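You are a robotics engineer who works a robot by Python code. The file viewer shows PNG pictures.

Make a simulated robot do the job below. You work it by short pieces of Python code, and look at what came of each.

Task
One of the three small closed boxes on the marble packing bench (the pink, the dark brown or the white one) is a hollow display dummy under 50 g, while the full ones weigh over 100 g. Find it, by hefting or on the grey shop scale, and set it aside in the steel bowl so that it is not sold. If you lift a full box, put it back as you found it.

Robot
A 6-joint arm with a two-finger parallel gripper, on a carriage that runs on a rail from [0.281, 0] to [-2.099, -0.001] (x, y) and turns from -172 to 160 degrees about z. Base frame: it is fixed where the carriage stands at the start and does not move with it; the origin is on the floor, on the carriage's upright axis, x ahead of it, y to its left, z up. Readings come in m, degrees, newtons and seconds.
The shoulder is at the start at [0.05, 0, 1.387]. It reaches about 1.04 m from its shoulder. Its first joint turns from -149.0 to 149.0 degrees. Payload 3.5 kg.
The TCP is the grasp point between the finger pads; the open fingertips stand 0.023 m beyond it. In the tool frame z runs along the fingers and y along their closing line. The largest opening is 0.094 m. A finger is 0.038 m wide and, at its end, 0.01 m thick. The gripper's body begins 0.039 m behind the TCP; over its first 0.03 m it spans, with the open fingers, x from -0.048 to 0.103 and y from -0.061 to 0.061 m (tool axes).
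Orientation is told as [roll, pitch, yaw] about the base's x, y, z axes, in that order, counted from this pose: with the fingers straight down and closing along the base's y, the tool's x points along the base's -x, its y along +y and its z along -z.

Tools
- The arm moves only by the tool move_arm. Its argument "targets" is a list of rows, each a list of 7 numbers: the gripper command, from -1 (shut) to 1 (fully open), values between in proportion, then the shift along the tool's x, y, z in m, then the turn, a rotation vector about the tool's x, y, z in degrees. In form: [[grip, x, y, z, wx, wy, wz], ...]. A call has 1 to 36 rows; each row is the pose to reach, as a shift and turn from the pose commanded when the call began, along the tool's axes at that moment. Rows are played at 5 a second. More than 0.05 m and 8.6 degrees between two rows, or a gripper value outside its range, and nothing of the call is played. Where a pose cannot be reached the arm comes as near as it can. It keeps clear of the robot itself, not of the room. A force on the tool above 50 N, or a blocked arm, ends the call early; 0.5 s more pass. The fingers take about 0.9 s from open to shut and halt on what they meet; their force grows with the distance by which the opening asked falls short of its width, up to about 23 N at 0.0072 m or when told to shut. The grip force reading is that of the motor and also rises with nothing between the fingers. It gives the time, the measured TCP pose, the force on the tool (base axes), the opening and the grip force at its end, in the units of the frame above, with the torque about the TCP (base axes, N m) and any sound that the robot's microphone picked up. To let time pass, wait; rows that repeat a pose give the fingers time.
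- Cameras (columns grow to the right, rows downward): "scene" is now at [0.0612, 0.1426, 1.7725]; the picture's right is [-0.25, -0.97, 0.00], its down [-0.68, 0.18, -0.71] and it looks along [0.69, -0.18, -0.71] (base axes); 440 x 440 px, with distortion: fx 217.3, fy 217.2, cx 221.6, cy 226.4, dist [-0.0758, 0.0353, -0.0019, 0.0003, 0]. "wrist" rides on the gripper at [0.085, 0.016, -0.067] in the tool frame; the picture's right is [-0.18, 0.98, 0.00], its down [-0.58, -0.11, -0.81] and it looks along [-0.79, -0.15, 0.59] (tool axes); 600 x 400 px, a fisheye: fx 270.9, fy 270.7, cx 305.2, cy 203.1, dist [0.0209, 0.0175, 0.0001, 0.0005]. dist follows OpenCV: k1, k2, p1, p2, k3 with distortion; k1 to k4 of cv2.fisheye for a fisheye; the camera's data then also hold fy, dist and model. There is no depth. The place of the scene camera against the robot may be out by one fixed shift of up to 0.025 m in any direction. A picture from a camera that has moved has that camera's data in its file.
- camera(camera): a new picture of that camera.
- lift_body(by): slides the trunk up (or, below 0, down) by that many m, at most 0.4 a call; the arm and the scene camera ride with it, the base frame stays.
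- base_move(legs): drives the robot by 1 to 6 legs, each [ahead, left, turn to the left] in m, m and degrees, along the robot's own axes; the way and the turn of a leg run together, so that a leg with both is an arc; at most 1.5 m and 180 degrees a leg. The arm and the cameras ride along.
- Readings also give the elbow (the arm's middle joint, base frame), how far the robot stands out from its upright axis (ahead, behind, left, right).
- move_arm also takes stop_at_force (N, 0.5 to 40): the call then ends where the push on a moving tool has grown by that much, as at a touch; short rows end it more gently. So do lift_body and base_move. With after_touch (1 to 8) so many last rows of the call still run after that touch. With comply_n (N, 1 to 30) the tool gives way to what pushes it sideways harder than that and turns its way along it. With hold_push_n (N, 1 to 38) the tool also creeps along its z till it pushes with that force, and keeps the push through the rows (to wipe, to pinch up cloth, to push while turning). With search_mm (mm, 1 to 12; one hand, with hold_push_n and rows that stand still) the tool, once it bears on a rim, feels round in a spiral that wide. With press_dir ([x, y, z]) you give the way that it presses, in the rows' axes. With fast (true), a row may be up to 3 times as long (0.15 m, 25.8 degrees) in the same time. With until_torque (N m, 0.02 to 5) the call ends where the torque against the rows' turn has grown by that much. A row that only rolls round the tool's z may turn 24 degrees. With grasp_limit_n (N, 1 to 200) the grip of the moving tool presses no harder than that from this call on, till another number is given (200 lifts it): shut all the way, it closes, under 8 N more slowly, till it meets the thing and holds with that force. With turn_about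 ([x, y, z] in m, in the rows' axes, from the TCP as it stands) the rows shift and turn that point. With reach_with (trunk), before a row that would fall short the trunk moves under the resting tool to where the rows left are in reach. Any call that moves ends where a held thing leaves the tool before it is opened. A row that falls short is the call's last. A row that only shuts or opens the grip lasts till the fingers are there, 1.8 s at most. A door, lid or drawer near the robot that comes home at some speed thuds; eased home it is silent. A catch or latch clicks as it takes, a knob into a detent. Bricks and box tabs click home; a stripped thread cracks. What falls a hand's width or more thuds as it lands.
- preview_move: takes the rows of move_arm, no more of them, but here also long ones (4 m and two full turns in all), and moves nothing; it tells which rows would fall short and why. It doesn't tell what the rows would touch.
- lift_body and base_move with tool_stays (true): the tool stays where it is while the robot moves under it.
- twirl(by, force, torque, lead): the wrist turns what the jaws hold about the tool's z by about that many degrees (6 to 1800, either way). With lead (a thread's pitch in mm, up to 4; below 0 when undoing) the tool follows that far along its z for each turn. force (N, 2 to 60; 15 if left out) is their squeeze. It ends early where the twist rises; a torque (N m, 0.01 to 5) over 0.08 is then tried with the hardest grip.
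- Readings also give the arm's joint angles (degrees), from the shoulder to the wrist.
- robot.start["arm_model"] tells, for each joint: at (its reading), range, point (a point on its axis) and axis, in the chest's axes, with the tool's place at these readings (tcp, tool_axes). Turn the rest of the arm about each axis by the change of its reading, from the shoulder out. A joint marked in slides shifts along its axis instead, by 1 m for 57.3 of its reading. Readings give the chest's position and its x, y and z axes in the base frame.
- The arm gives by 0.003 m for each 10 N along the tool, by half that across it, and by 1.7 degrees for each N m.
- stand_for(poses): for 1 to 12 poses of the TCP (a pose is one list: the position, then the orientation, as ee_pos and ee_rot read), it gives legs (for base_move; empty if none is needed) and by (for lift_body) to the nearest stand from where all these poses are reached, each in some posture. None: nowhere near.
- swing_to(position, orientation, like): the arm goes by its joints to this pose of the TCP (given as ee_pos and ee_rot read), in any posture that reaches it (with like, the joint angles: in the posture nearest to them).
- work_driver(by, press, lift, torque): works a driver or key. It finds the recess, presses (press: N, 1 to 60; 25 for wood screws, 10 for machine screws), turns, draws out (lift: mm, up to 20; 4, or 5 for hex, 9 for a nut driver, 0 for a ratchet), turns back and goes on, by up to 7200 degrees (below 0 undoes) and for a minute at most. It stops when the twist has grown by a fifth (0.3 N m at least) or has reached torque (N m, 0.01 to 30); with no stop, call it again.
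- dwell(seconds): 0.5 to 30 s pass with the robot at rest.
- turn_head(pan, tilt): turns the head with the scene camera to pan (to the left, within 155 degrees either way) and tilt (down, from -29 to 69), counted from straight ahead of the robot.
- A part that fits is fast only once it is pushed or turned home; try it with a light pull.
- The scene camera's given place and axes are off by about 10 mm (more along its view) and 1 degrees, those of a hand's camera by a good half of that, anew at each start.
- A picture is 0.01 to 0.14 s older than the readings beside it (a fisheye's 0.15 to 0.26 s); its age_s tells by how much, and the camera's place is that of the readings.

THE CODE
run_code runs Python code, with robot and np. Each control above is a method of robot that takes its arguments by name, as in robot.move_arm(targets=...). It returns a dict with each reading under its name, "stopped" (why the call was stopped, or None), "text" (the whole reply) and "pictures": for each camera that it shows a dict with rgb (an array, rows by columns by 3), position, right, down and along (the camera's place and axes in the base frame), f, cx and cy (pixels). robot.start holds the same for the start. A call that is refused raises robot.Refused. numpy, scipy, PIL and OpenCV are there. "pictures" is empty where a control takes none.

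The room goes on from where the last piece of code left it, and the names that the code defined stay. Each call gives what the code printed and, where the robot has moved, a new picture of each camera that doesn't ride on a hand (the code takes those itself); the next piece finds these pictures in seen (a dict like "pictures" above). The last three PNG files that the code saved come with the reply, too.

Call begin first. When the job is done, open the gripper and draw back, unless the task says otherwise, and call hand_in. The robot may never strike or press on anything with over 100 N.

Request:
begin()

```text
The code runs in /workdir/runs/start0.
t: 0.0
ee_pos: [0.5731, 0.2527, 1.2159]
ee_rot: [0.0, -0.1, 0.0]
ft_force: [0.2, 0.6, 0.0]
ft_torque: [-0.02, -0.05, 0.03]
gripper_width: 0.0941
grasp_force: 0.1
joint angles: [-25.8, 0.0, 5.2, 5.2, 0.0, -90.0, 25.8]
elbow: [0.4825, 0.2099, 1.389]
trunk travel left (down, up): [-0.912, 0.058]
robot x, y, heading: [0.0015, 0.0008, -0.0]
stands out: [0.622, 2.309, 0.314, 0.219]
chest position: [0.0005, 0.0001, 1.3871]
chest axes: [[1.0, 0.0, 0.0], [0.0, 1.0, 0.0], [0.0, 0.0, 1.0]]
head pan, tilt: [-14.5, 44.9]
at 0 s; pictures: scene
```

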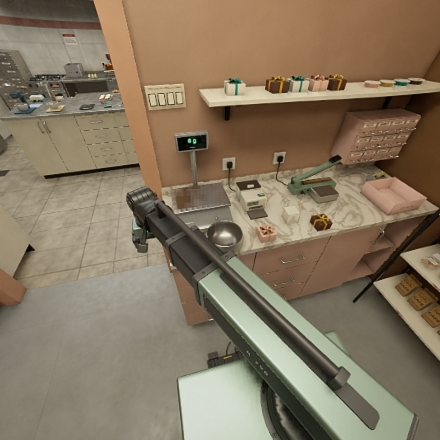

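```python
from PIL import Image
import cv2
s=robot.start
print({k:v for k,v in s.items() if k not in('pictures','text')})
p=s['pictures']['scene']
print({k:v for k,v in p.items() if k!='rgb'})
Image.fromarray(p['rgb']).crop((140,110,440,310)).resize((1500,1000),Image.LANCZOS).save('a.png')
w=robot.camera(camera='wrist')
print({k:v for k,v in w['pictures']['wrist'].items() if k!='rgb'})
Image.fromarray(w['pictures']['wrist']['rgb']).resize((1200,800),Image.LANCZOS).save('b.png')
```

```text
{'stopped': None, 't': 0.0, 'ee_pos': [0.5731, 0.2527, 1.2159], 'ee_rot': [0.0, -0.1, 0.0], 'ft_force': [0.2, 0.6, 0.0], 'ft_torque': [-0.02, -0.05, 0.03], 'gripper_width': 0.0941, 'grasp_force': 0.1, 'joint angles': [-25.8, 0.0, 5.2, 5.2, 0.0, -90.0, 25.8], 'elbow': [0.4825, 0.2099, 1.389], 'trunk travel left (down, up)': [-0.912, 0.058], 'robot x, y, heading': [0.0015, 0.0008, -0.0], 'stands out': [0.622, 2.309, 0.314, 0.219], 'chest position': [0.0005, 0.0001, 1.3871], 'chest axes': [[1.0, 0.0, 0.0], [0.0, 1.0, 0.0], [0.0, 0.0, 1.0]], 'head pan, tilt': [-14.5, 44.9], 'arm_model': {'at': [-25.83, 0.0, 5.19, 5.19, 0.0, -90.0, 25.83], 'range': [[-147.0, 147.0], [0.0, 0.0], [0.0, 14.0], [0.0, 14.0], [-164.0, 164.0], [-115.0, 115.0], [-172.0, 172.0]], 'point': [[0.05, 0.0, -0.11], [0.05, 0.0, 0.0], [0.3835, 0.1614, 0.0], [0.4829, 0.2096, 0.0], [0.4829, 0.2096, 0.0], [0.573, 0.2532, 0.0], [0.573, 0.2531, -0.065]], 'axis': [[0.0, 0.0, -1.0], [0.0, 0.0, 0.0], [0.9001, 0.4357, 0.0], [0.9001, 0.4357, 0.0], [0.9001, 0.4357, 0.0], [0.4357, -0.9001, 0.0001], [0.0, -0.0001, -1.0]], 'slides': [False, False, True, True, False, False, False], 'tcp': [0.573, 0.2531, -0.172], 'tool_axes': [[-1.0, 0.0, 0.0], [0.0, 1.0, -0.0001], [0.0, -0.0001, -1.0]]}}
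{'position': array([0.0612, 0.1426, 1.7725]), 'right': array([-0.2501, -0.9682,  0.    ]), 'down': array([-0.684 ,  0.1767, -0.7077]), 'along': array([ 0.6852, -0.177 , -0.7065]), 'f': 217.3, 'cx': 221.6, 'cy': 226.4, 'fy': 217.2, 'dist': array([-0.0758,  0.0353, -0.0019,  0.0003,  0.    ]), 'model': 'radial', 'age_s': 0.121}
{'position': array([0.4875, 0.2699, 1.2842]), 'right': array([ 1.832e-01,  9.831e-01, -8.000e-04]), 'down': array([ 0.5826, -0.1079,  0.8055]), 'along': array([ 0.7918, -0.148 , -0.5925]), 'f': 270.9, 'cx': 305.2, 'cy': 203.1, 'fy': 270.7, 'dist': array([0.0209, 0.0175, 0.0001, 0.0005]), 'model': 'fisheye', 'age_s': 0.218}
at 0 s; pictures: a.png, b.png
```

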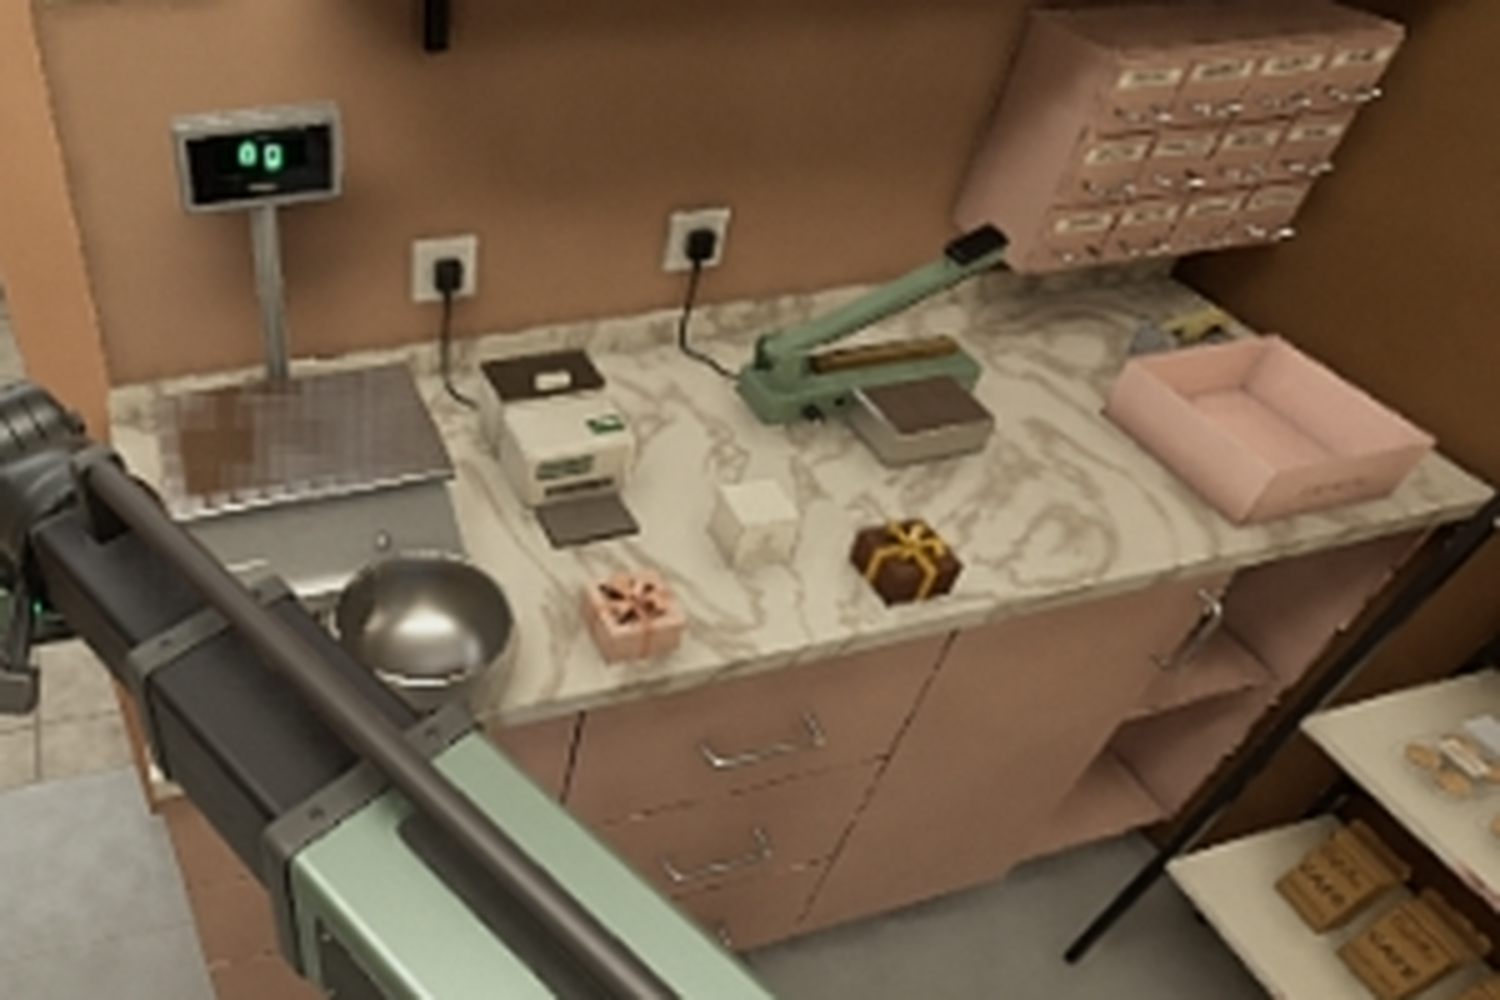

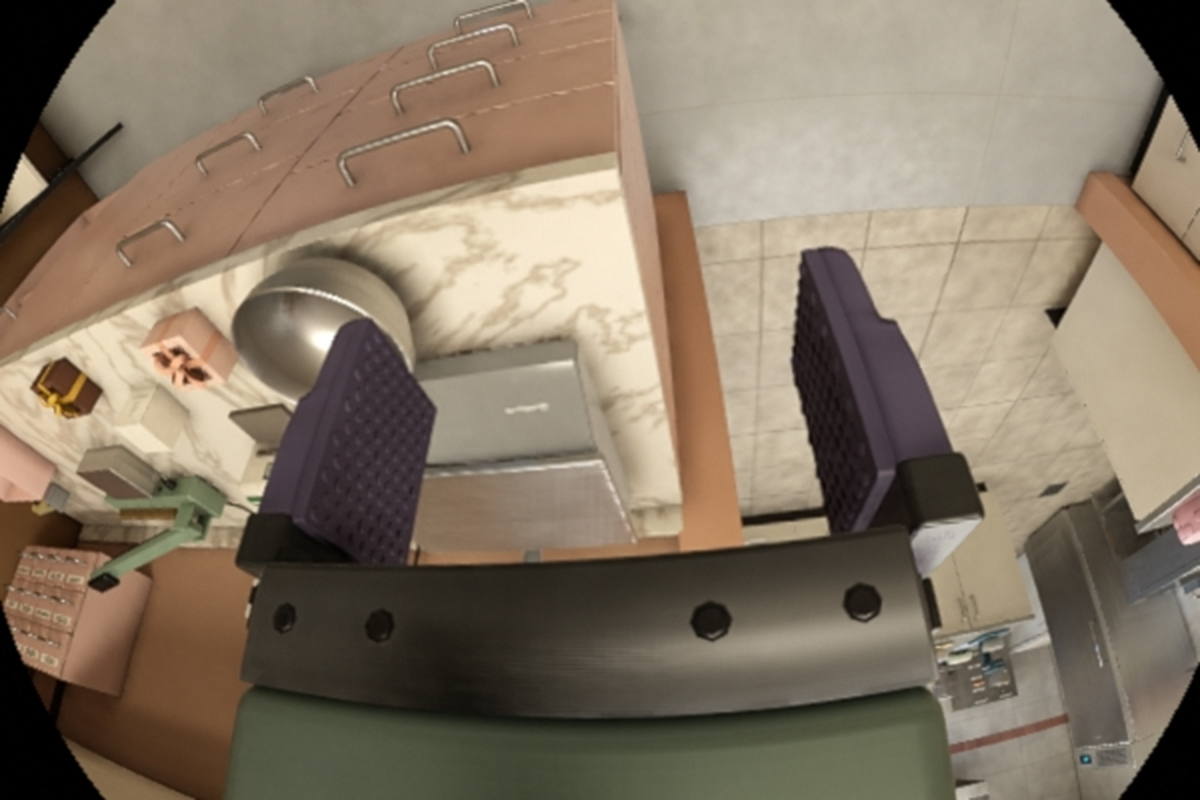

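```python
from scipy.spatial.transform import Rotation as Rot
def ray(p,u,v):
    K=np.array([[p['f'],0,p['cx']],[0,p['fy'],p['cy']],[0,0,1.]])
    pt=np.array([[[u,v]]],float)
    if p['model']=='fisheye':
        x,y=cv2.fisheye.undistortPoints(pt,K,np.array(p['dist'],float)).ravel()
    else:
        x,y=cv2.undistortPoints(pt,K,np.array(p['dist'],float)).ravel()
    d=x*p['right']+y*p['down']+p['along']
    return np.array(p['position']),d/np.linalg.norm(d)
def proj(p,P):
    K=np.array([[p['f'],0,p['cx']],[0,p['fy'],p['cy']],[0,0,1.]])
    P=np.atleast_2d(P)-p['position']
    c=np.stack([P@p['right'],P@p['down'],P@p['along']],1)
    if p['model']=='fisheye':
        r=np.hypot(c[:,0],c[:,1]);th=np.arctan2(r,c[:,2]);k=p['dist']
        td=th*(1+k[0]*th**2+k[1]*th**4+k[2]*th**6+k[3]*th**8)
        return np.stack([p['f']*td*c[:,0]/r+p['cx'],p['fy']*td*c[:,1]/r+p['cy']],1)
    return cv2.projectPoints(c,np.zeros(3),np.zeros(3),K,np.array(p['dist'],float))[0].reshape(-1,2)
def tri(*rs):
    A=np.zeros((3,3));b=np.zeros(3)
    for o,d in rs:
        M=np.eye(3)-np.outer(d,d);A+=M;b+=M@o
    X=np.linalg.solve(A,b)
    return X,[round(float(np.linalg.norm(np.cross(X-o,d))),4) for o,d in rs]
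def onz(p,u,v,z):
    o,d=ray(p,u,v);return o+d*(z-o[2])/d[2]
np.set_printoptions(precision=4,suppress=True)
S0=s['pictures']['scene'];W0=w['pictures']['wrist']
def sc(x,y): return (140+(x+.5)/5-.5,110+(y+.5)/5-.5)
for n,a,b in [('pink',(632,598),(180,362)),('brown',(912,540),(60,400)),('white',(757,500),(135,420)),('bowl',(425,618),(315,345))]:
    print(n,tri(ray(S0,*sc(*a)),ray(W0,b[0]/2,b[1]/2)))
for n,a in [('edge',(490,715)),('edge2',(1490,495)),('back',(110,390)),('back2',(1170,275))]:
    print(n,onz(S0,*sc(*a),0.9))
print(onz(W0,618/2,168/2,.9),onz(W0,680/2,530/2,.9),onz(W0,240/2,262/2,.9))
```

```text
pink (array([ 0.7658, -0.2809,  0.955 ]), [0.007, 0.007])
brown (array([ 0.7748, -0.6263,  0.9518]), [0.0059, 0.0059])
white (array([ 0.843 , -0.4642,  0.9737]), [0.0175, 0.0175])
bowl (array([ 0.767 , -0.0566,  0.9799]), [0.0092, 0.0092])
edge [ 0.7046 -0.1075  0.9   ]
edge2 [ 0.7123 -1.4655  0.9   ]
back [1.3832 0.2339 0.9   ]
back2 [ 1.2924 -1.4782  0.9   ]
[0.6942 0.2371 0.9   ] [1.392 0.228 0.9  ] [ 0.6933 -0.1465  0.9   ]
at 0 s; pictures: none, as the robot has not moved
```

```python
R0=np.diag([-1.,1,-1])
last=dict(w)
def Rm(rpy): return Rot.from_euler('xyz',rpy,degrees=True).as_matrix()@R0
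def show(r):
    print({k:r[k] for k in ('stopped','t','ee_pos','ee_rot','ft_force','ft_torque','gripper_width','grasp_force','joint angles','trunk travel left (down, up)','robot x, y, heading') if k in r})
def upd(r):
    global last
    last=r;show(r);return r
G=1.0
def rows_to(pos,rpy,grip=None,step=0.03,astep=6,hold=0):
    p0=np.array(last['ee_pos']);Ra=Rm(last['ee_rot'])
    d=Ra.T@(np.array(pos)-p0)
    rv=Rot.from_matrix(Ra.T@Rm(rpy)).as_rotvec(degrees=True)
    n=int(max(1,np.ceil(np.linalg.norm(d)/step),np.ceil(np.linalg.norm(rv)/astep)))
    g=G if grip is None else grip
    rows=[[g,*(d*i/n),*(rv*i/n)] for i in range(1,n+1)]
    rows+= [rows[-1]]*hold
    return [[float(x) for x in r] for r in rows]
def go(pos,rpy,grip=None,step=0.03,astep=6,hold=0,**kw):
    global G
    rows=rows_to(pos,rpy,grip,step,astep,hold)
    if grip is not None: G=grip
    return upd(robot.move_arm(targets=rows,**kw))
def wr(name='w.png',sc=2):
    r=robot.camera(camera='wrist');p=r['pictures']['wrist']
    Image.fromarray(p['rgb']).resize((600*sc,400*sc),Image.LANCZOS).save(name)
    return p
print(last.keys())
last=dict(s)
print(robot.preview_move(targets=rows_to([0.55,-0.3,1.216],[0,0,0]))['text'])
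print(robot.stand_for(poses=[[0.77,-0.28,0.94,0,0,0],[0.77,-0.63,0.94,0,0,0],[0.87,-0.46,0.94,0,0,0],[0.77,-0.05,1.0,0,0,0],[1.15,0.03,1.05,0,0,0]])['text'])
r=go([0.55,-0.3,1.216],[0,0,0])
print(r['text'])
W1=wr()
```

```text
dict_keys(['stopped', 'text', 'taken', 'pictures'])
every row is in reach
legs: None
by: None
{'stopped': None, 't': 4.3, 'ee_pos': [0.5493, -0.2995, 1.2148], 'ee_rot': [0.1, -0.1, 0.0], 'ft_force': [-0.1, -0.1, 0.0], 'ft_torque': [-0.01, 0.0, 0.01], 'gripper_width': 0.0941, 'grasp_force': 0.1, 'joint angles': [31.1, 0.0, 5.2, 5.2, 0.1, -90.1, -31.1], 'trunk travel left (down, up)': [-0.912, 0.058], 'robot x, y, heading': [0.0015, 0.0008, -0.0]}
t: 4.3
ee_pos: [0.5493, -0.2995, 1.2148]
ee_rot: [0.1, -0.1, 0.0]
ft_force: [-0.1, -0.1, 0.0]
ft_torque: [-0.01, 0.0, 0.01]
gripper_width: 0.0941
grasp_force: 0.1
joint angles: [31.1, 0.0, 5.2, 5.2, 0.1, -90.1, -31.1]
elbow: [0.4621, -0.2506, 1.3866]
joints allow a turn about the tool's z of: [200.0, -140.0]
trunk travel left (down, up): [-0.912, 0.058]
robot x, y, heading: [0.0015, 0.0008, -0.0]
stands out: [0.6, 2.309, 0.234, 0.362]
chest position: [0.0005, 0.0004, 1.3871]
chest axes: [[1.0, 0.0, 0.0], [0.0, 1.0, -0.0002], [0.0, 0.0002, 1.0]]
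head pan, tilt: [-14.5, 44.9]
at 4 s; pictures: scene, w.png
```

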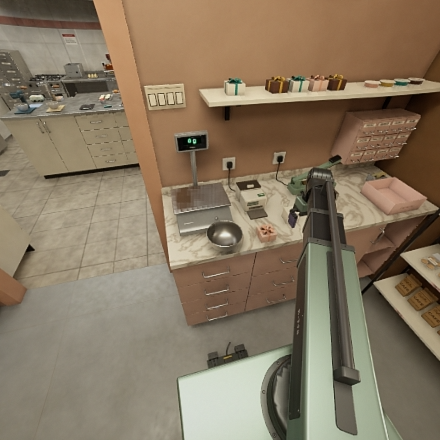

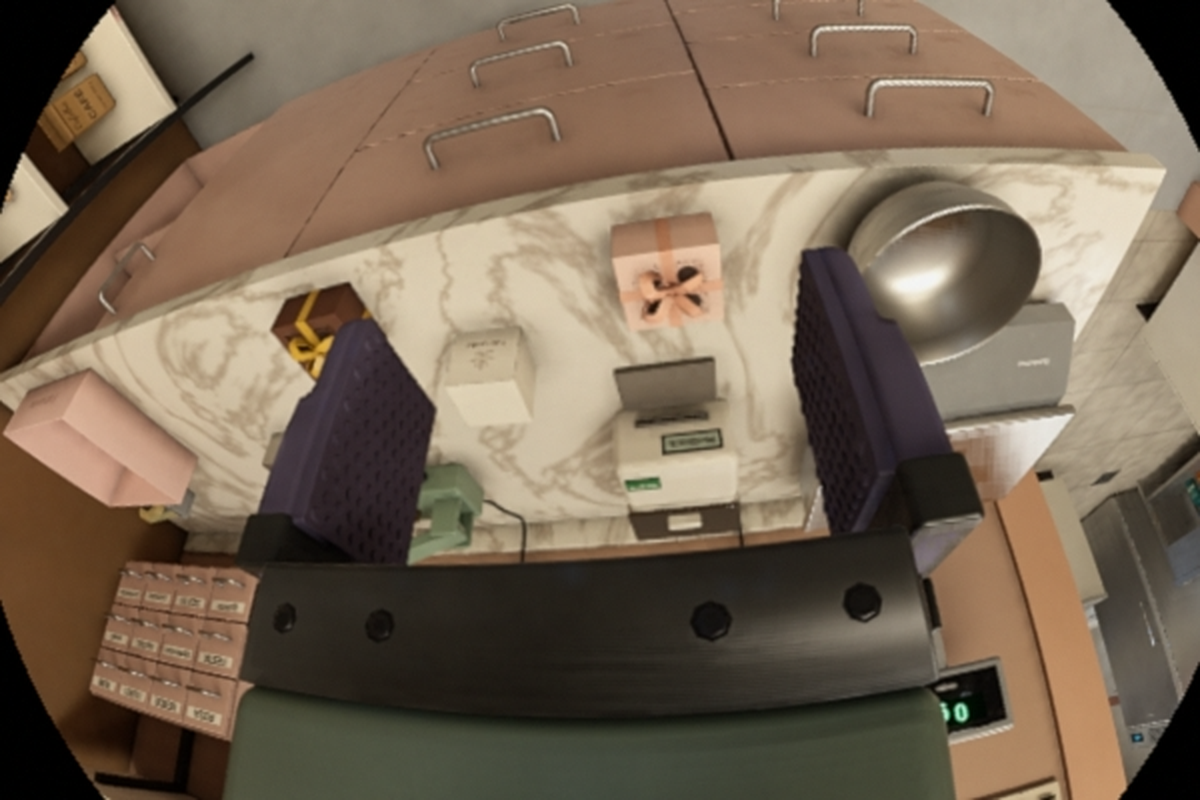

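```python
S1=seen['scene']
r=upd(robot.base_move(legs=[[0.18,0,0]]))
W2=wr('w2.png')
```

```text
{'stopped': None, 't': 6.1, 'ee_pos': [0.7296, -0.301, 1.2151], 'ee_rot': [0.0, -0.1, 0.0], 'ft_force': [-0.3, 0.1, 0.1], 'ft_torque': [-0.03, 0.01, 0.0], 'gripper_width': 0.0941, 'grasp_force': 0.1, 'joint angles': [31.0, 0.0, 5.2, 5.2, 0.0, -90.0, -31.0], 'trunk travel left (down, up)': [-0.912, 0.058], 'robot x, y, heading': [0.1788, -0.0029, -0.0]}
at 6 s; pictures: scene, w2.png
```

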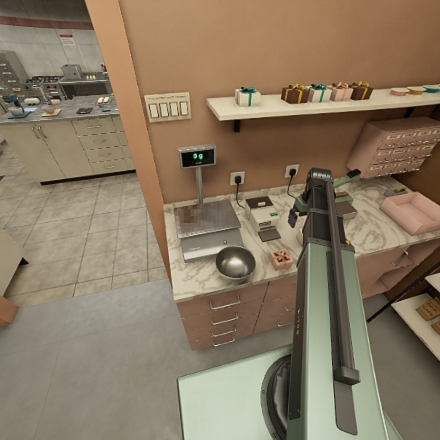

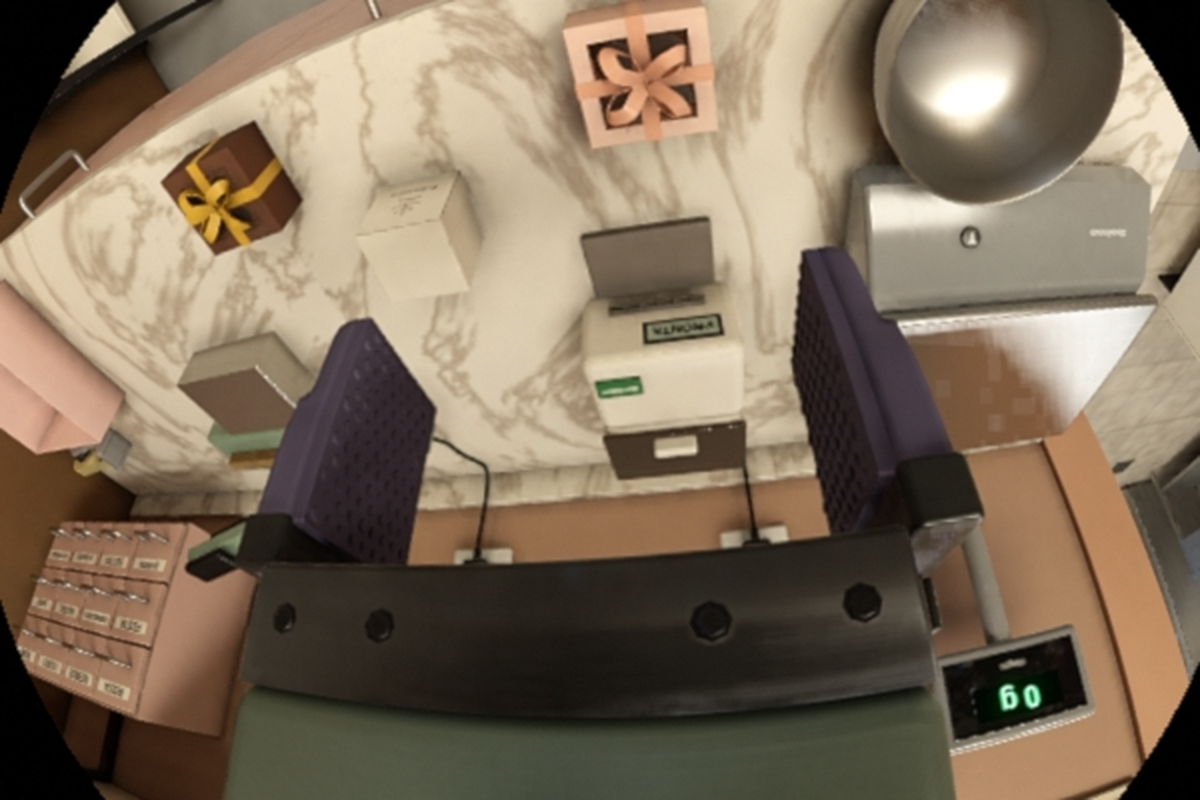

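```python
S2=seen['scene']
go([0.70,-0.46,1.16],[0,0,0]);W3=wr('w3.png')
go([0.68,-0.63,1.14],[0,0,0]);W4=wr('w4.png')
go([0.68,-0.29,1.14],[0,0,0]);W5=wr('w5.png')
```

```text
{'stopped': None, 't': 6.6, 'ee_pos': [0.7288, -0.3037, 1.2162], 'ee_rot': [0.0, -0.1, 0.0], 'ft_force': [0.4, 0.6, 0.1], 'ft_torque': [-0.01, -0.01, 0.0], 'gripper_width': 0.0941, 'grasp_force': 0.1, 'joint angles': [31.4, 0.0, 5.3, 5.3, 0.0, -90.0, -31.4], 'trunk travel left (down, up)': [-0.912, 0.058], 'robot x, y, heading': [0.1798, 0.0002, -0.1]}
{'stopped': None, 't': 7.3, 'ee_pos': [0.7277, -0.3137, 1.2162], 'ee_rot': [0.0, -0.1, 0.0], 'ft_force': [-0.1, -0.2, 1.0], 'ft_torque': [0.0, -0.01, 0.0], 'gripper_width': 0.0941, 'grasp_force': 0.0, 'joint angles': [32.3, 0.0, 5.4, 5.4, 0.0, -90.0, -32.3], 'trunk travel left (down, up)': [-0.912, 0.058], 'robot x, y, heading': [0.1798, 0.0002, -0.1]}
{'stopped': None, 't': 7.6, 'ee_pos': [0.7278, -0.3139, 1.2162], 'ee_rot': [0.0, -0.1, 0.0], 'ft_force': [0.1, 0.4, 0.1], 'ft_torque': [-0.01, 0.01, 0.01], 'gripper_width': 0.0941, 'grasp_force': 0.0, 'joint angles': [32.3, 0.0, 5.4, 5.4, 0.0, -90.0, -32.3], 'trunk travel left (down, up)': [-0.912, 0.058], 'robot x, y, heading': [0.1798, 0.0002, -0.1]}
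at 8 s; pictures: scene, w3.png, w4.png, w5.png
```

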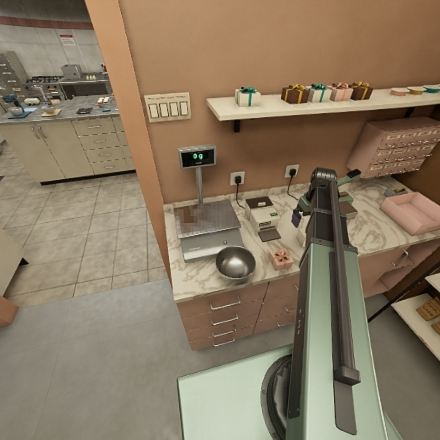

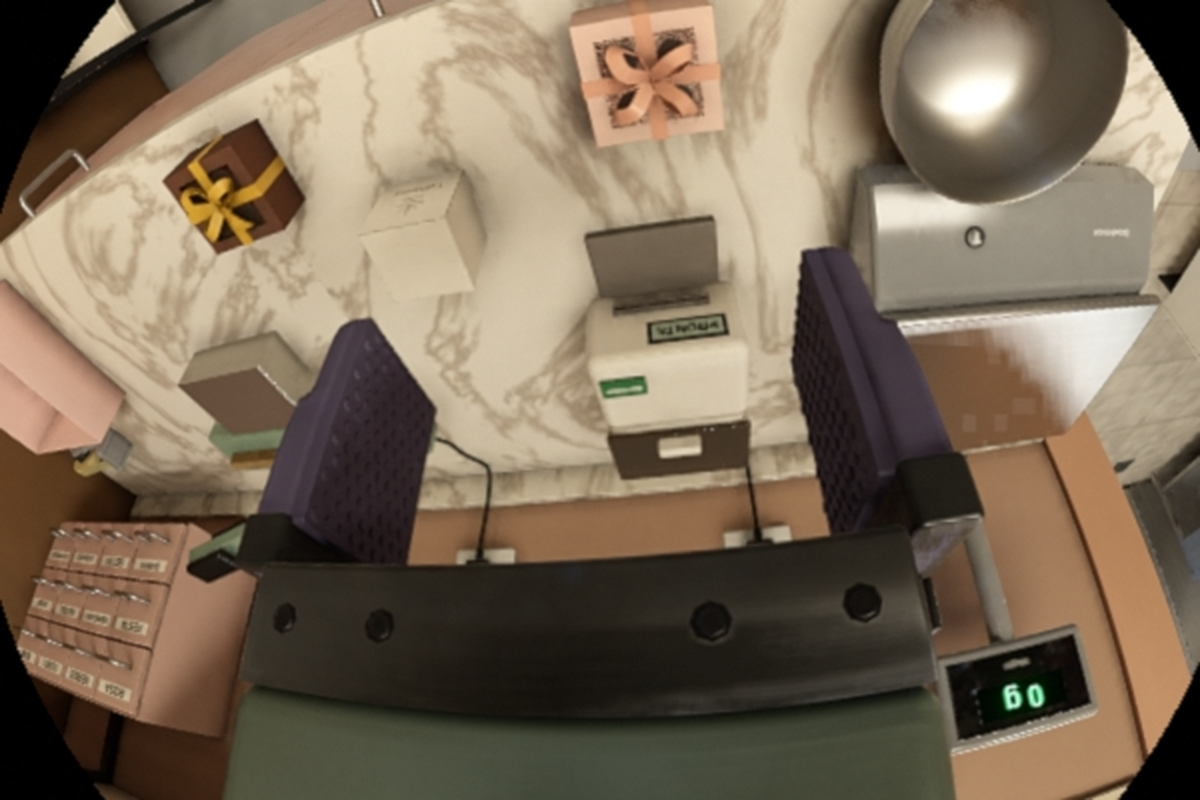

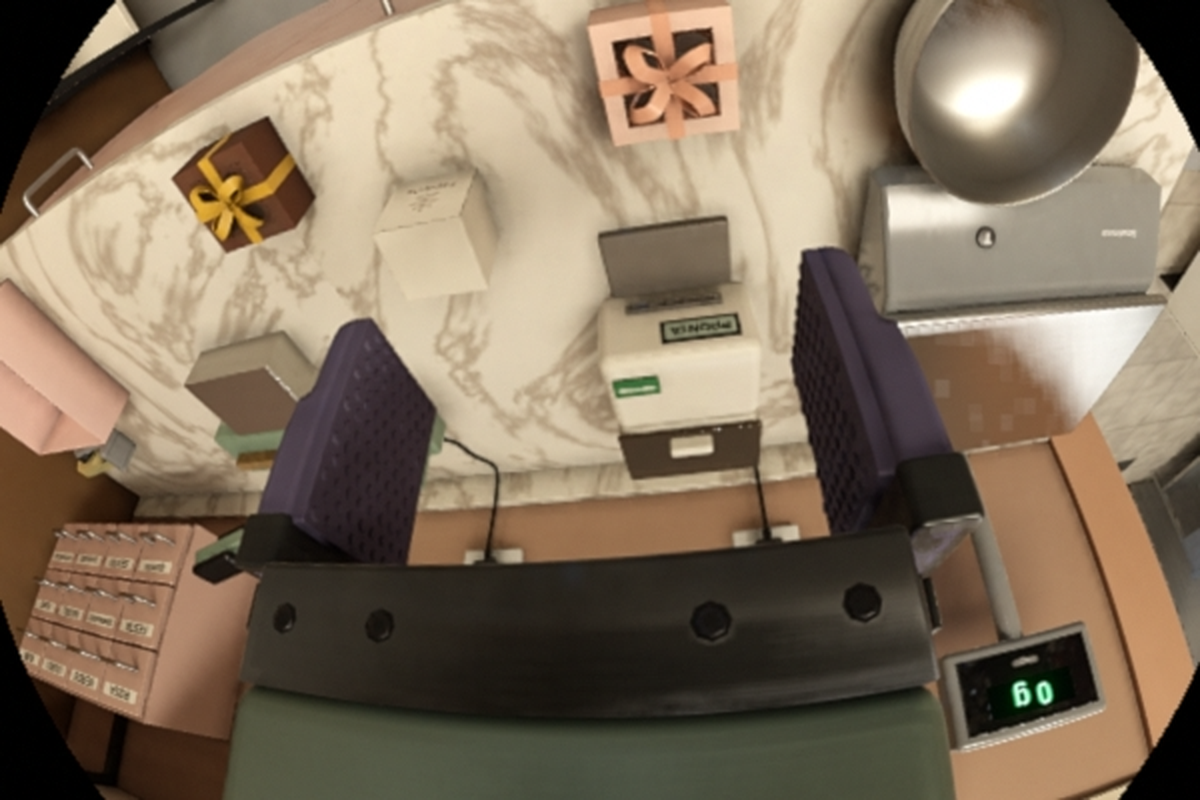

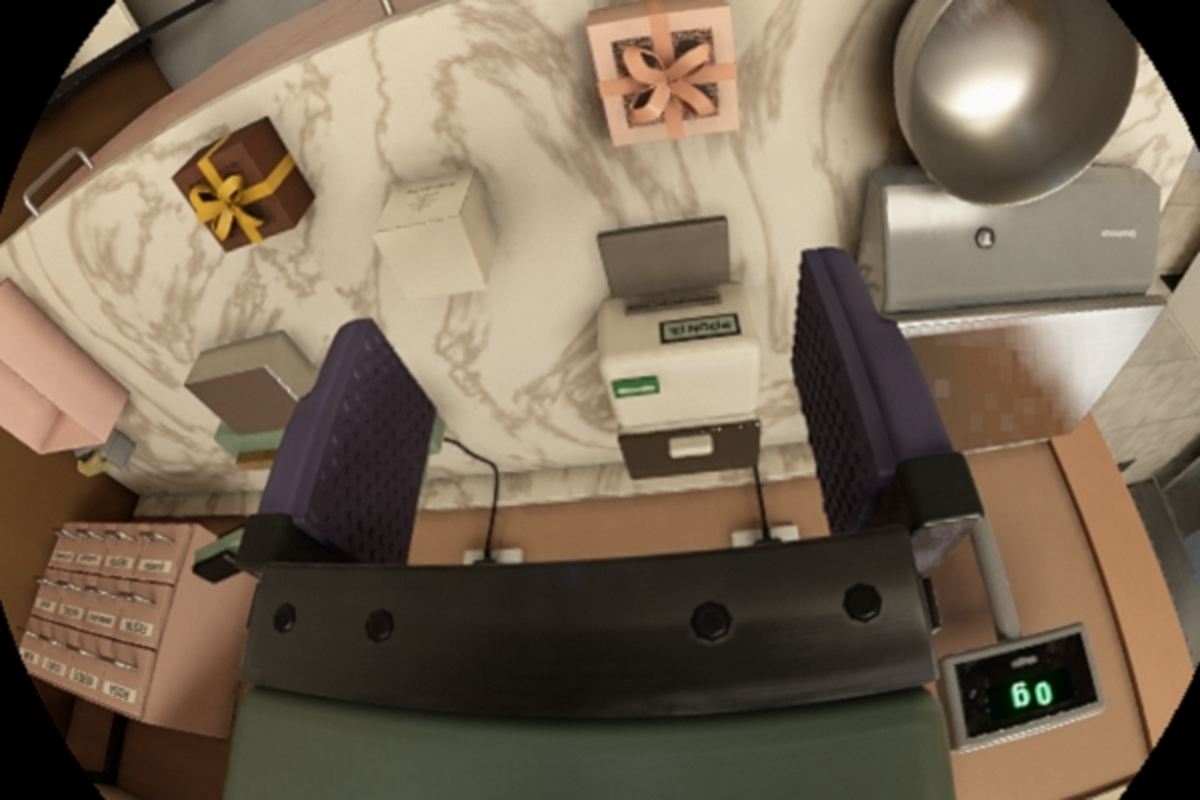

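```python
print(last['text'])
print(robot.preview_move(targets=rows_to([0.70,-0.46,1.16],[0,0,0]))['text'])
print(robot.preview_move(targets=rows_to([0.70,-0.46,1.216],[0,0,0]))['text'])
```

```text
t: 7.6
ee_pos: [0.7278, -0.3139, 1.2162]
ee_rot: [0.0, -0.1, 0.0]
ft_force: [0.1, 0.4, 0.1]
ft_torque: [-0.01, 0.01, 0.01]
gripper_width: 0.0941
grasp_force: 0.0
joint angles: [32.3, 0.0, 5.4, 5.4, 0.0, -90.0, -32.3]
elbow: [0.644, -0.2611, 1.3883]
out of reach, approached as far as the arm can: row 1 (row 1: the arm can't take that pose from this posture; short by 0.025 m and 0.0 degrees)
joints allow a turn about the tool's z of: [200.0, -140.0]
trunk travel left (down, up): [-0.912, 0.058]
robot x, y, heading: [0.1798, 0.0002, -0.1]
stands out: [0.598, 2.489, 0.233, 0.375]
chest position: [0.1797, 0.0002, 1.3854]
chest axes: [[1.0, 0.0, 0.0], [0.0, 1.0, -0.0001], [0.0, 0.0001, 1.0]]
head pan, tilt: [-14.5, 44.9]
would fall short: row 1, 2, 3, 4, 5, 6 (row 1: the arm can't take that pose from this posture; short by 0.022 m and 0.0 degrees; no clear posture reaches the last pose from here; with reach_with the robot looks for a place from which the rows are in reach)
every row is in reach
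at 8 s; pictures: scene
```

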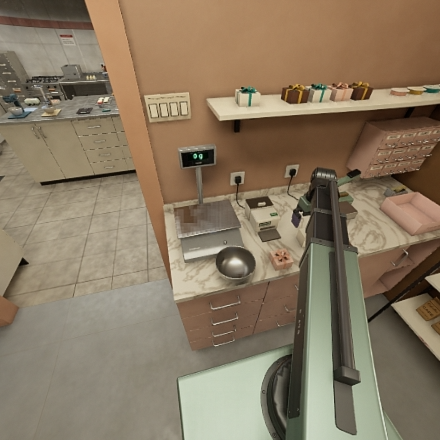

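```python
def goxy(x,y,yaw=0,**kw):
    r=go([x,y,last['ee_pos'][2]],[0,0,yaw],**kw)
    if 'out of reach' in r['text']: print([l for l in r['text'].split('\n') if 'reach' in l])
    return r
def goz(z,**kw):
    return upd(robot.lift_body(by=float(z-last['ee_pos'][2]),**kw))
goz(1.15)
goxy(0.70,-0.46);W3=wr('w3.png')
goxy(0.68,-0.63);W4=wr('w4.png')
goxy(0.68,-0.29);W5=wr('w5.png')
```

```text
{'stopped': None, 't': 8.9, 'ee_pos': [0.727, -0.3143, 1.149], 'ee_rot': [0.0, -0.1, 0.0], 'ft_force': [0.3, 0.9, 0.0], 'ft_torque': [0.04, -0.03, 0.01], 'gripper_width': 0.0941, 'grasp_force': 0.0, 'joint angles': [32.3, 0.0, 5.4, 5.4, 0.0, -90.0, -32.3], 'trunk travel left (down, up)': [-0.846, 0.124], 'robot x, y, heading': [0.1798, 0.0002, -0.1]}
{'stopped': None, 't': 10.3, 'ee_pos': [0.701, -0.4596, 1.1492], 'ee_rot': [0.1, -0.1, 0.0], 'ft_force': [-0.3, 0.5, 0.3], 'ft_torque': [-0.03, -0.01, 0.03], 'gripper_width': 0.0941, 'grasp_force': 0.0, 'joint angles': [44.3, 0.0, 7.4, 7.4, 0.1, -90.1, -44.3], 'trunk travel left (down, up)': [-0.846, 0.124], 'robot x, y, heading': [0.1798, 0.0002, -0.1]}
{'stopped': None, 't': 12.1, 'ee_pos': [0.6806, -0.6291, 1.1497], 'ee_rot': [0.0, -0.1, 0.0], 'ft_force': [-0.2, -0.3, 0.0], 'ft_torque': [-0.03, 0.02, 0.04], 'gripper_width': 0.0941, 'grasp_force': 0.0, 'joint angles': [54.4, 0.0, 10.7, 10.7, 0.0, -90.0, -54.4], 'trunk travel left (down, up)': [-0.846, 0.124], 'robot x, y, heading': [0.1798, 0.0001, -0.1]}
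{'stopped': None, 't': 15.2, 'ee_pos': [0.6789, -0.291, 1.15], 'ee_rot': [-0.1, -0.1, 0.0], 'ft_force': [0.1, -0.2, -0.3], 'ft_torque': [-0.02, 0.01, 0.01], 'gripper_width': 0.0941, 'grasp_force': 0.1, 'joint angles': [32.9, 0.0, 3.9, 3.9, 0.0, -90.0, -32.9], 'trunk travel left (down, up)': [-0.846, 0.124], 'robot x, y, heading': [0.1798, 0.0002, -0.1]}
at 15 s; pictures: scene, w3.png, w4.png, w5.png
```

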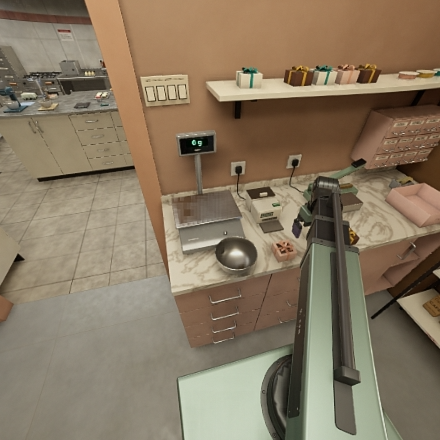

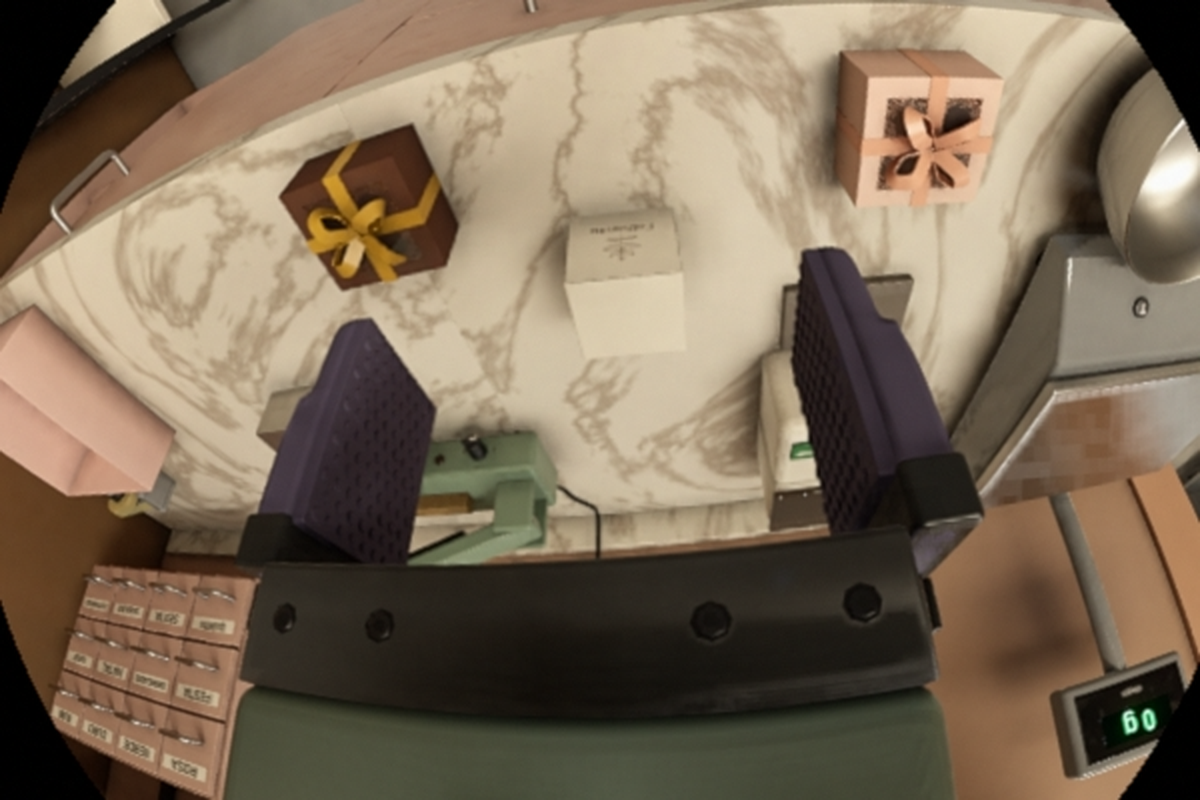

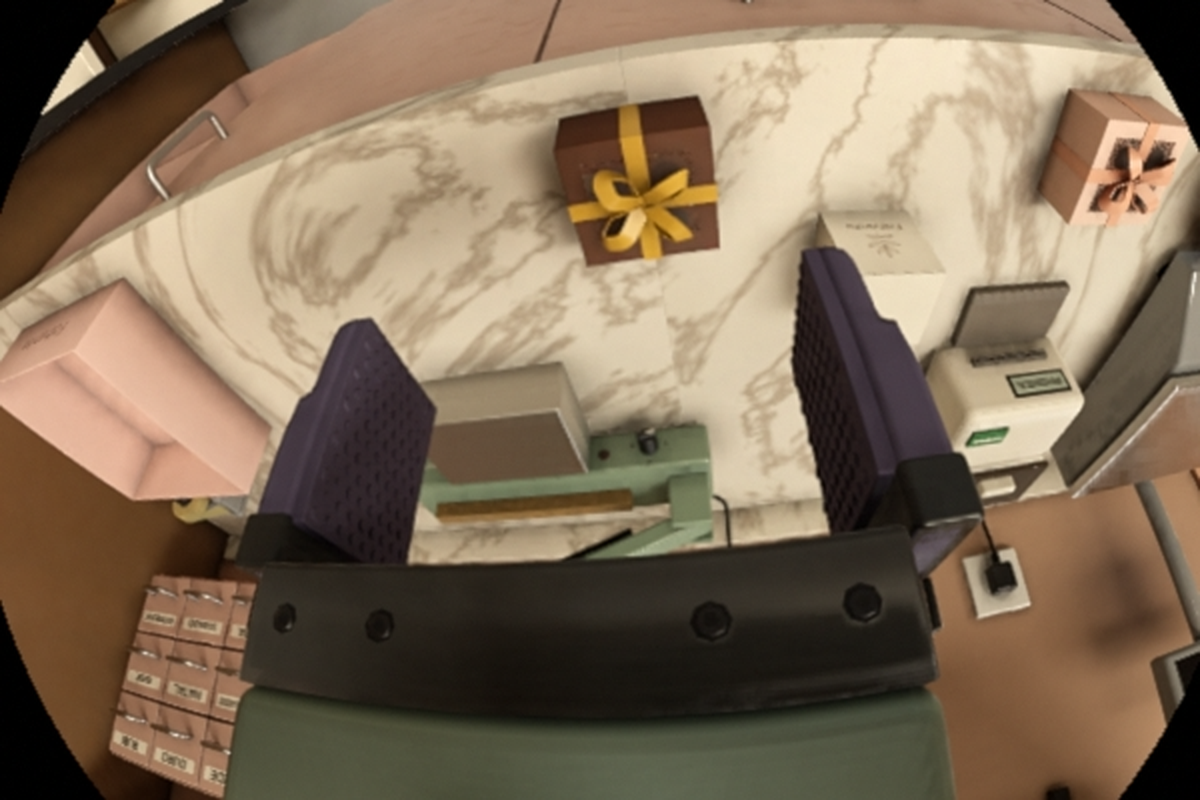

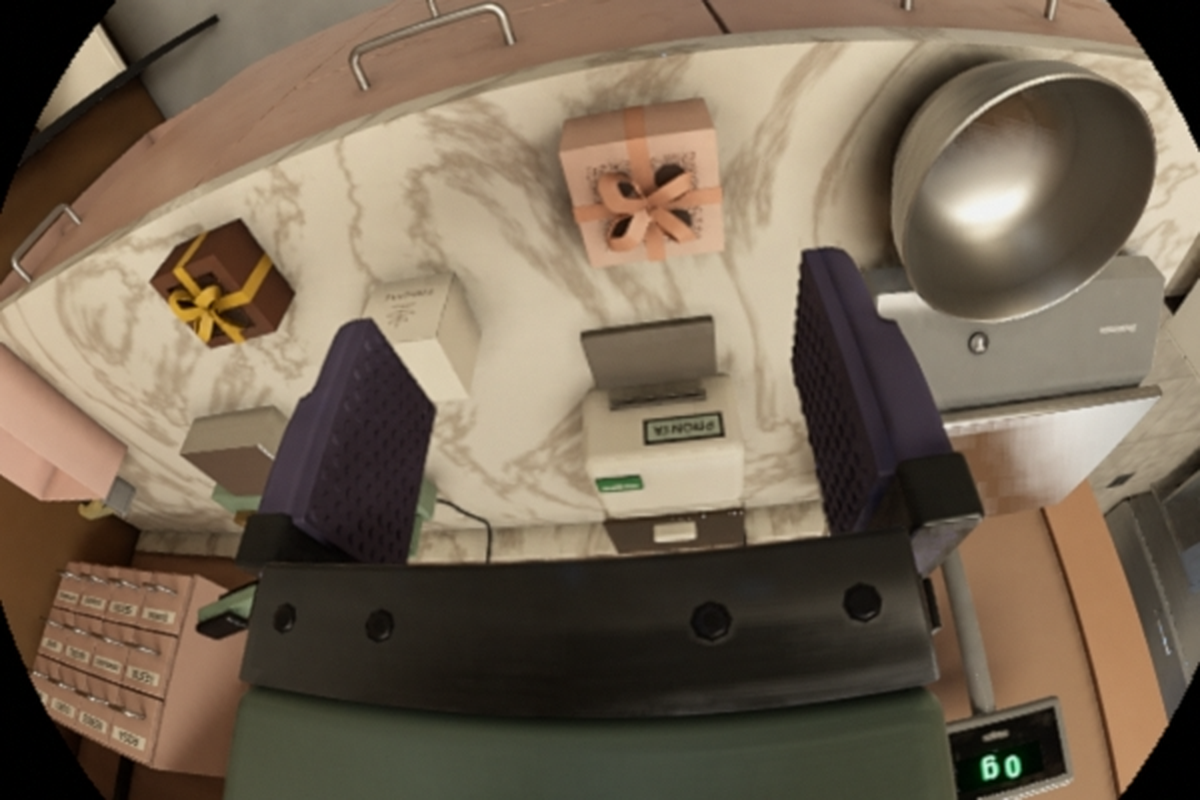

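```python
def T(*obs): return tri(*[ray(p,(u+.5)/2-.5,(v+.5)/2-.5) for p,u,v in obs])
D={
'p_nl':[(W5,560,152),(W3,869,77),(W2,564,30),(W4,1110,120)],
'p_nr':[(W5,715,127),(W3,1003,80),(W2,706,7),(W4,1189,128)],
'p_fl':[(W5,592,267),(W3,857,206),(W2,592,148),(W4,1068,224)],
'p_fr':[(W5,724,250),(W3,973,201),(W2,717,129),(W4,1149,222)],
'p_bnl':[(W5,566,121),(W3,841,51),(W4,1071,89)],
'p_bnr':[(W5,703,98),(W3,965,51)],
'b_nl':[(W4,555,151),(W3,280,197),(W5,150,282),(W2,162,182)],
'b_fl':[(W4,587,265),(W3,343,290),(W5,211,348),(W2,215,255)],
'b_fr':[(W4,720,247),(W3,445,264),(W5,276,331),(W2,282,229)],
'b_bnr':[(W4,698,96),(W3,412,124),(W5,240,219),(W2,255,121)],
'w_nl':[(W3,565,283),(W2,358,237)],
'w_nr':[(W3,683,272),(W2,441,218),(W5,437,338),(W4,945,272)],
'w_fl':[(W3,586,357),(W2,392,300)],
'w_fr':[(W3,686,349),(W2,470,290),(W5,468,398)],
'w_bnr':[(W3,672,209),(W2,459,171),(W5,453,273),(W4,905,211)],
'w_bnl':[(W3,571,217),(W4,820,213)],
}
C={}
for k,v in D.items():
    C[k],e=T(*v);print(k,C[k],e)
print('b_nr',onz(W4,709/2,123/2,C['b_nl'][2]))
```

```text
p_nl [ 0.7218 -0.3272  0.9488] [0.0006, 0.0024, 0.0021, 0.0025]
p_nr [ 0.7226 -0.2434  0.9454] [0.0006, 0.0014, 0.0015, 0.002]
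p_fl [ 0.8044 -0.3272  0.9486] [0.0008, 0.0016, 0.0018, 0.0023]
p_fr [ 0.8029 -0.2445  0.9499] [0.0014, 0.0033, 0.0018, 0.004]
p_bnl [ 0.7205 -0.328   0.907 ] [0.0021, 0.0024, 0.0023]
p_bnr [ 0.723  -0.2445  0.9001] [0.0009, 0.0009]
b_nl [ 0.7249 -0.6683  0.9481] [0.0022, 0.0029, 0.0006, 0.002]
b_fl [ 0.807  -0.6683  0.9477] [0.0019, 0.0021, 0.0006, 0.0011]
b_fr [ 0.8055 -0.5846  0.9484] [0.0018, 0.0033, 0.0008, 0.0018]
b_bnr [ 0.7237 -0.5858  0.9048] [0.0025, 0.0029, 0.0008, 0.0024]
w_nl [ 0.8276 -0.5127  0.9609] [0.0002, 0.0002]
w_nr [ 0.8229 -0.438   0.9716] [0.0022, 0.0014, 0.0011, 0.002]
w_fl [ 0.8915 -0.5133  0.966 ] [0.0008, 0.0008]
w_fr [ 0.8945 -0.4438  0.9687] [0.0004, 0.0014, 0.0013]
w_bnr [ 0.8222 -0.4395  0.9041] [0.0016, 0.0018, 0.0011, 0.0023]
w_bnl [ 0.8119 -0.5079  0.9114] [0.0003, 0.0003]
b_nr [ 0.7205 -0.5839  0.9481]
at 15 s; pictures: none, as the robot has not moved
```

```python
goxy(0.858,-0.476)
goz(1.04)
W6=wr('w6.png')
for i in range(3):
    r=robot.dwell(seconds=3);print(r['text'] if i==0 else '',{k:v for k,v in r.items() if 'force' in k or 'mean' in k})
last=r
```

```text
{'stopped': None, 't': 17.5, 'ee_pos': [0.8582, -0.4754, 1.1478], 'ee_rot': [0.0, -0.1, 0.0], 'ft_force': [0.4, 0.4, -0.8], 'ft_torque': [0.01, 0.0, -0.03], 'gripper_width': 0.0941, 'grasp_force': 0.1, 'joint angles': [37.1, 0.0, 11.1, 11.1, 0.0, -90.0, -37.1], 'trunk travel left (down, up)': [-0.846, 0.124], 'robot x, y, heading': [0.1798, 0.0001, -0.1]}
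{'stopped': None, 't': 19.3, 'ee_pos': [0.8574, -0.4748, 1.0418], 'ee_rot': [0.2, 0.5, 0.0], 'ft_force': [-0.3, 0.2, 0.1], 'ft_torque': [0.01, -0.02, 0.02], 'gripper_width': 0.0941, 'grasp_force': 0.1, 'joint angles': [37.1, 0.0, 11.2, 11.2, -0.2, -90.5, -37.1], 'trunk travel left (down, up)': [-0.738, 0.232], 'robot x, y, heading': [0.1798, 0.0002, -0.1]}
t: 22.3
ee_pos: [0.8574, -0.4749, 1.0418]
ee_rot: [0.2, 0.5, 0.0]
ft_force: [-0.3, -0.7, 0.0]
mean force: [0.07, 0.17, 0.02]
ft_torque: [-0.01, -0.02, 0.0]
gripper_width: 0.0941
grasp_force: 0.1
joint angles: [37.1, 0.0, 11.2, 11.2, -0.2, -90.5, -37.1]
elbow: [0.7794, -0.4161, 1.2128]
trunk travel left (down, up): [-0.738, 0.232]
robot x, y, heading: [0.1798, 0.0002, -0.1]
stands out: [0.732, 2.489, 0.233, 0.537]
chest position: [0.1796, 0.0013, 1.2137]
chest axes: [[1.0, 0.0, 0.0], [0.0, 1.0, 0.0], [0.0, 0.0, 1.0]]
head pan, tilt: [-14.5, 44.9] {'ft_force': [-0.3, -0.7, 0.0], 'mean force': [0.07, 0.17, 0.02], 'grasp_force': 0.1}
 {'ft_force': [0.4, -0.1, -0.1], 'mean force': [0.04, 0.08, 0.22], 'grasp_force': 0.0}
 {'ft_force': [0.5, 0.7, -0.1], 'mean force': [-0.04, -0.03, -0.05], 'grasp_force': 0.0}
at 28 s; pictures: scene, w6.png
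```

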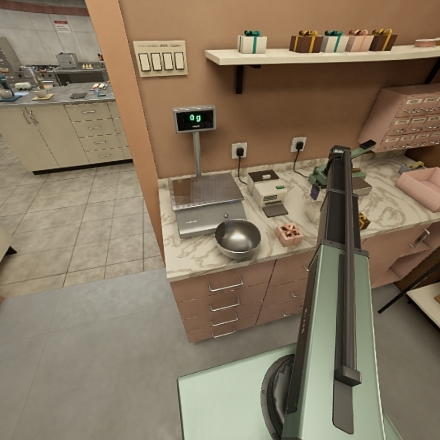

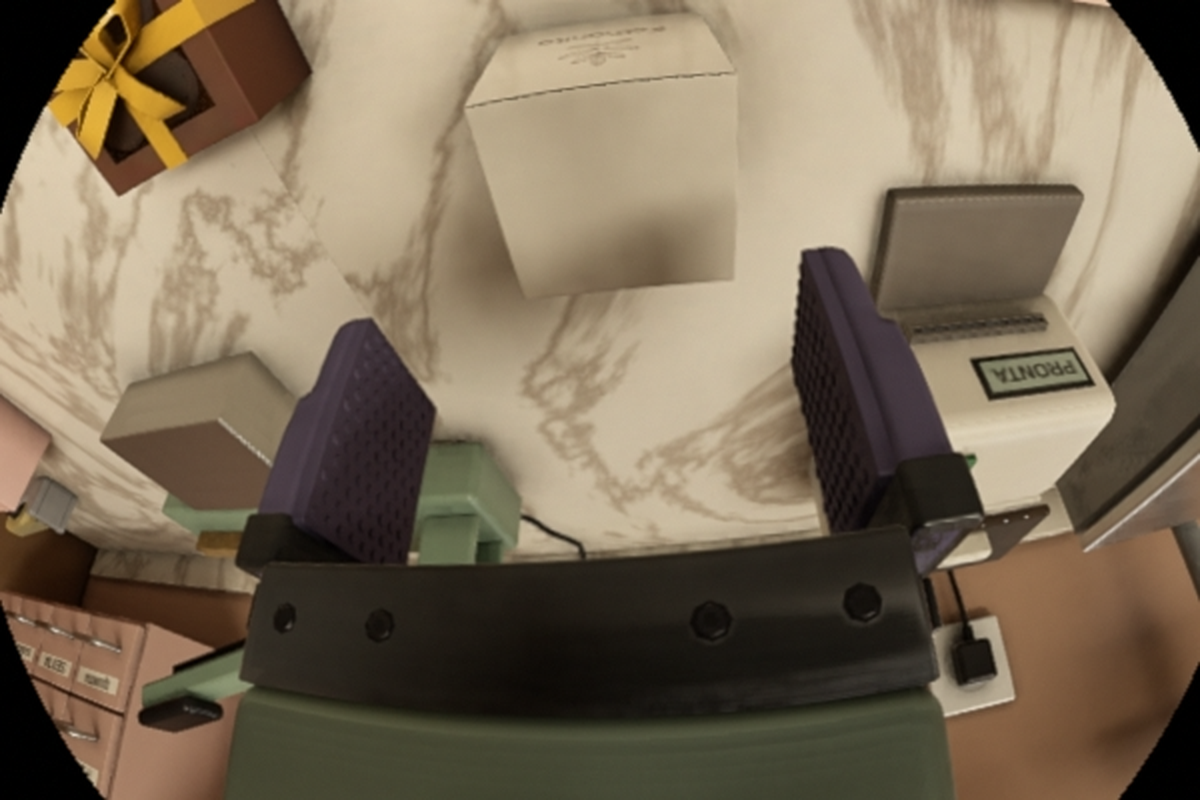

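```python
def tool2base(r,P): return np.array(r['ee_pos'])+np.atleast_2d(P)@Rm(r['ee_rot']).T
def base2tool(r,P): return (np.atleast_2d(P)-np.array(r['ee_pos']))@Rm(r['ee_rot'])
im=cv2.resize(W6['rgb'],(1800,1200),interpolation=cv2.INTER_CUBIC)
for sy in(-1,1):
    pts=tool2base(last,[[.019,sy*.047,.023],[-.019,sy*.047,.023],[-.019,sy*.047,-.02],[.019,sy*.047,-.02]])
    uv=(proj(W6,pts)+.5)*3-.5;print(uv/1.5)
    cv2.polylines(im,[uv.round().astype(np.int32)],True,(0,255,0),1)
Image.fromarray(im).crop((300,250,1600,950)).save('o.png')
for k,uv in dict(w_nl=(466,108),w_nr=(737,71),w_fl=(526,298),w_fr=(733,279)).items():
    print(k,T(*D[k],(W6,*uv)),onz(W6,uv[0]/2-.25,uv[1]/2-.25,0.968))
```

```text
[[399.9666 284.2441]
 [462.1116 385.872 ]
 [434.9536 530.8403]
 [343.9213 444.6339]]
[[828.2095 221.1732]
 [813.1204 344.3433]
 [855.0358 495.8002]
 [899.944  385.0257]]
w_nl (array([ 0.8226, -0.5101,  0.9663]), [0.0014, 0.0022, 0.0022]) [ 0.8197 -0.5094  0.968 ]
w_nr (array([ 0.8223, -0.4378,  0.972 ]), [0.0024, 0.0016, 0.0013, 0.0017, 0.0009]) [ 0.8229 -0.4369  0.968 ]
w_fl (array([ 0.8923, -0.5137,  0.9657]), [0.0004, 0.0012, 0.0008]) [ 0.8914 -0.5133  0.968 ]
w_fr (array([ 0.8928, -0.4427,  0.9706]), [0.0014, 0.0014, 0.0011, 0.0011]) [ 0.8956 -0.4413  0.968 ]
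at 28 s; pictures: o.png
```

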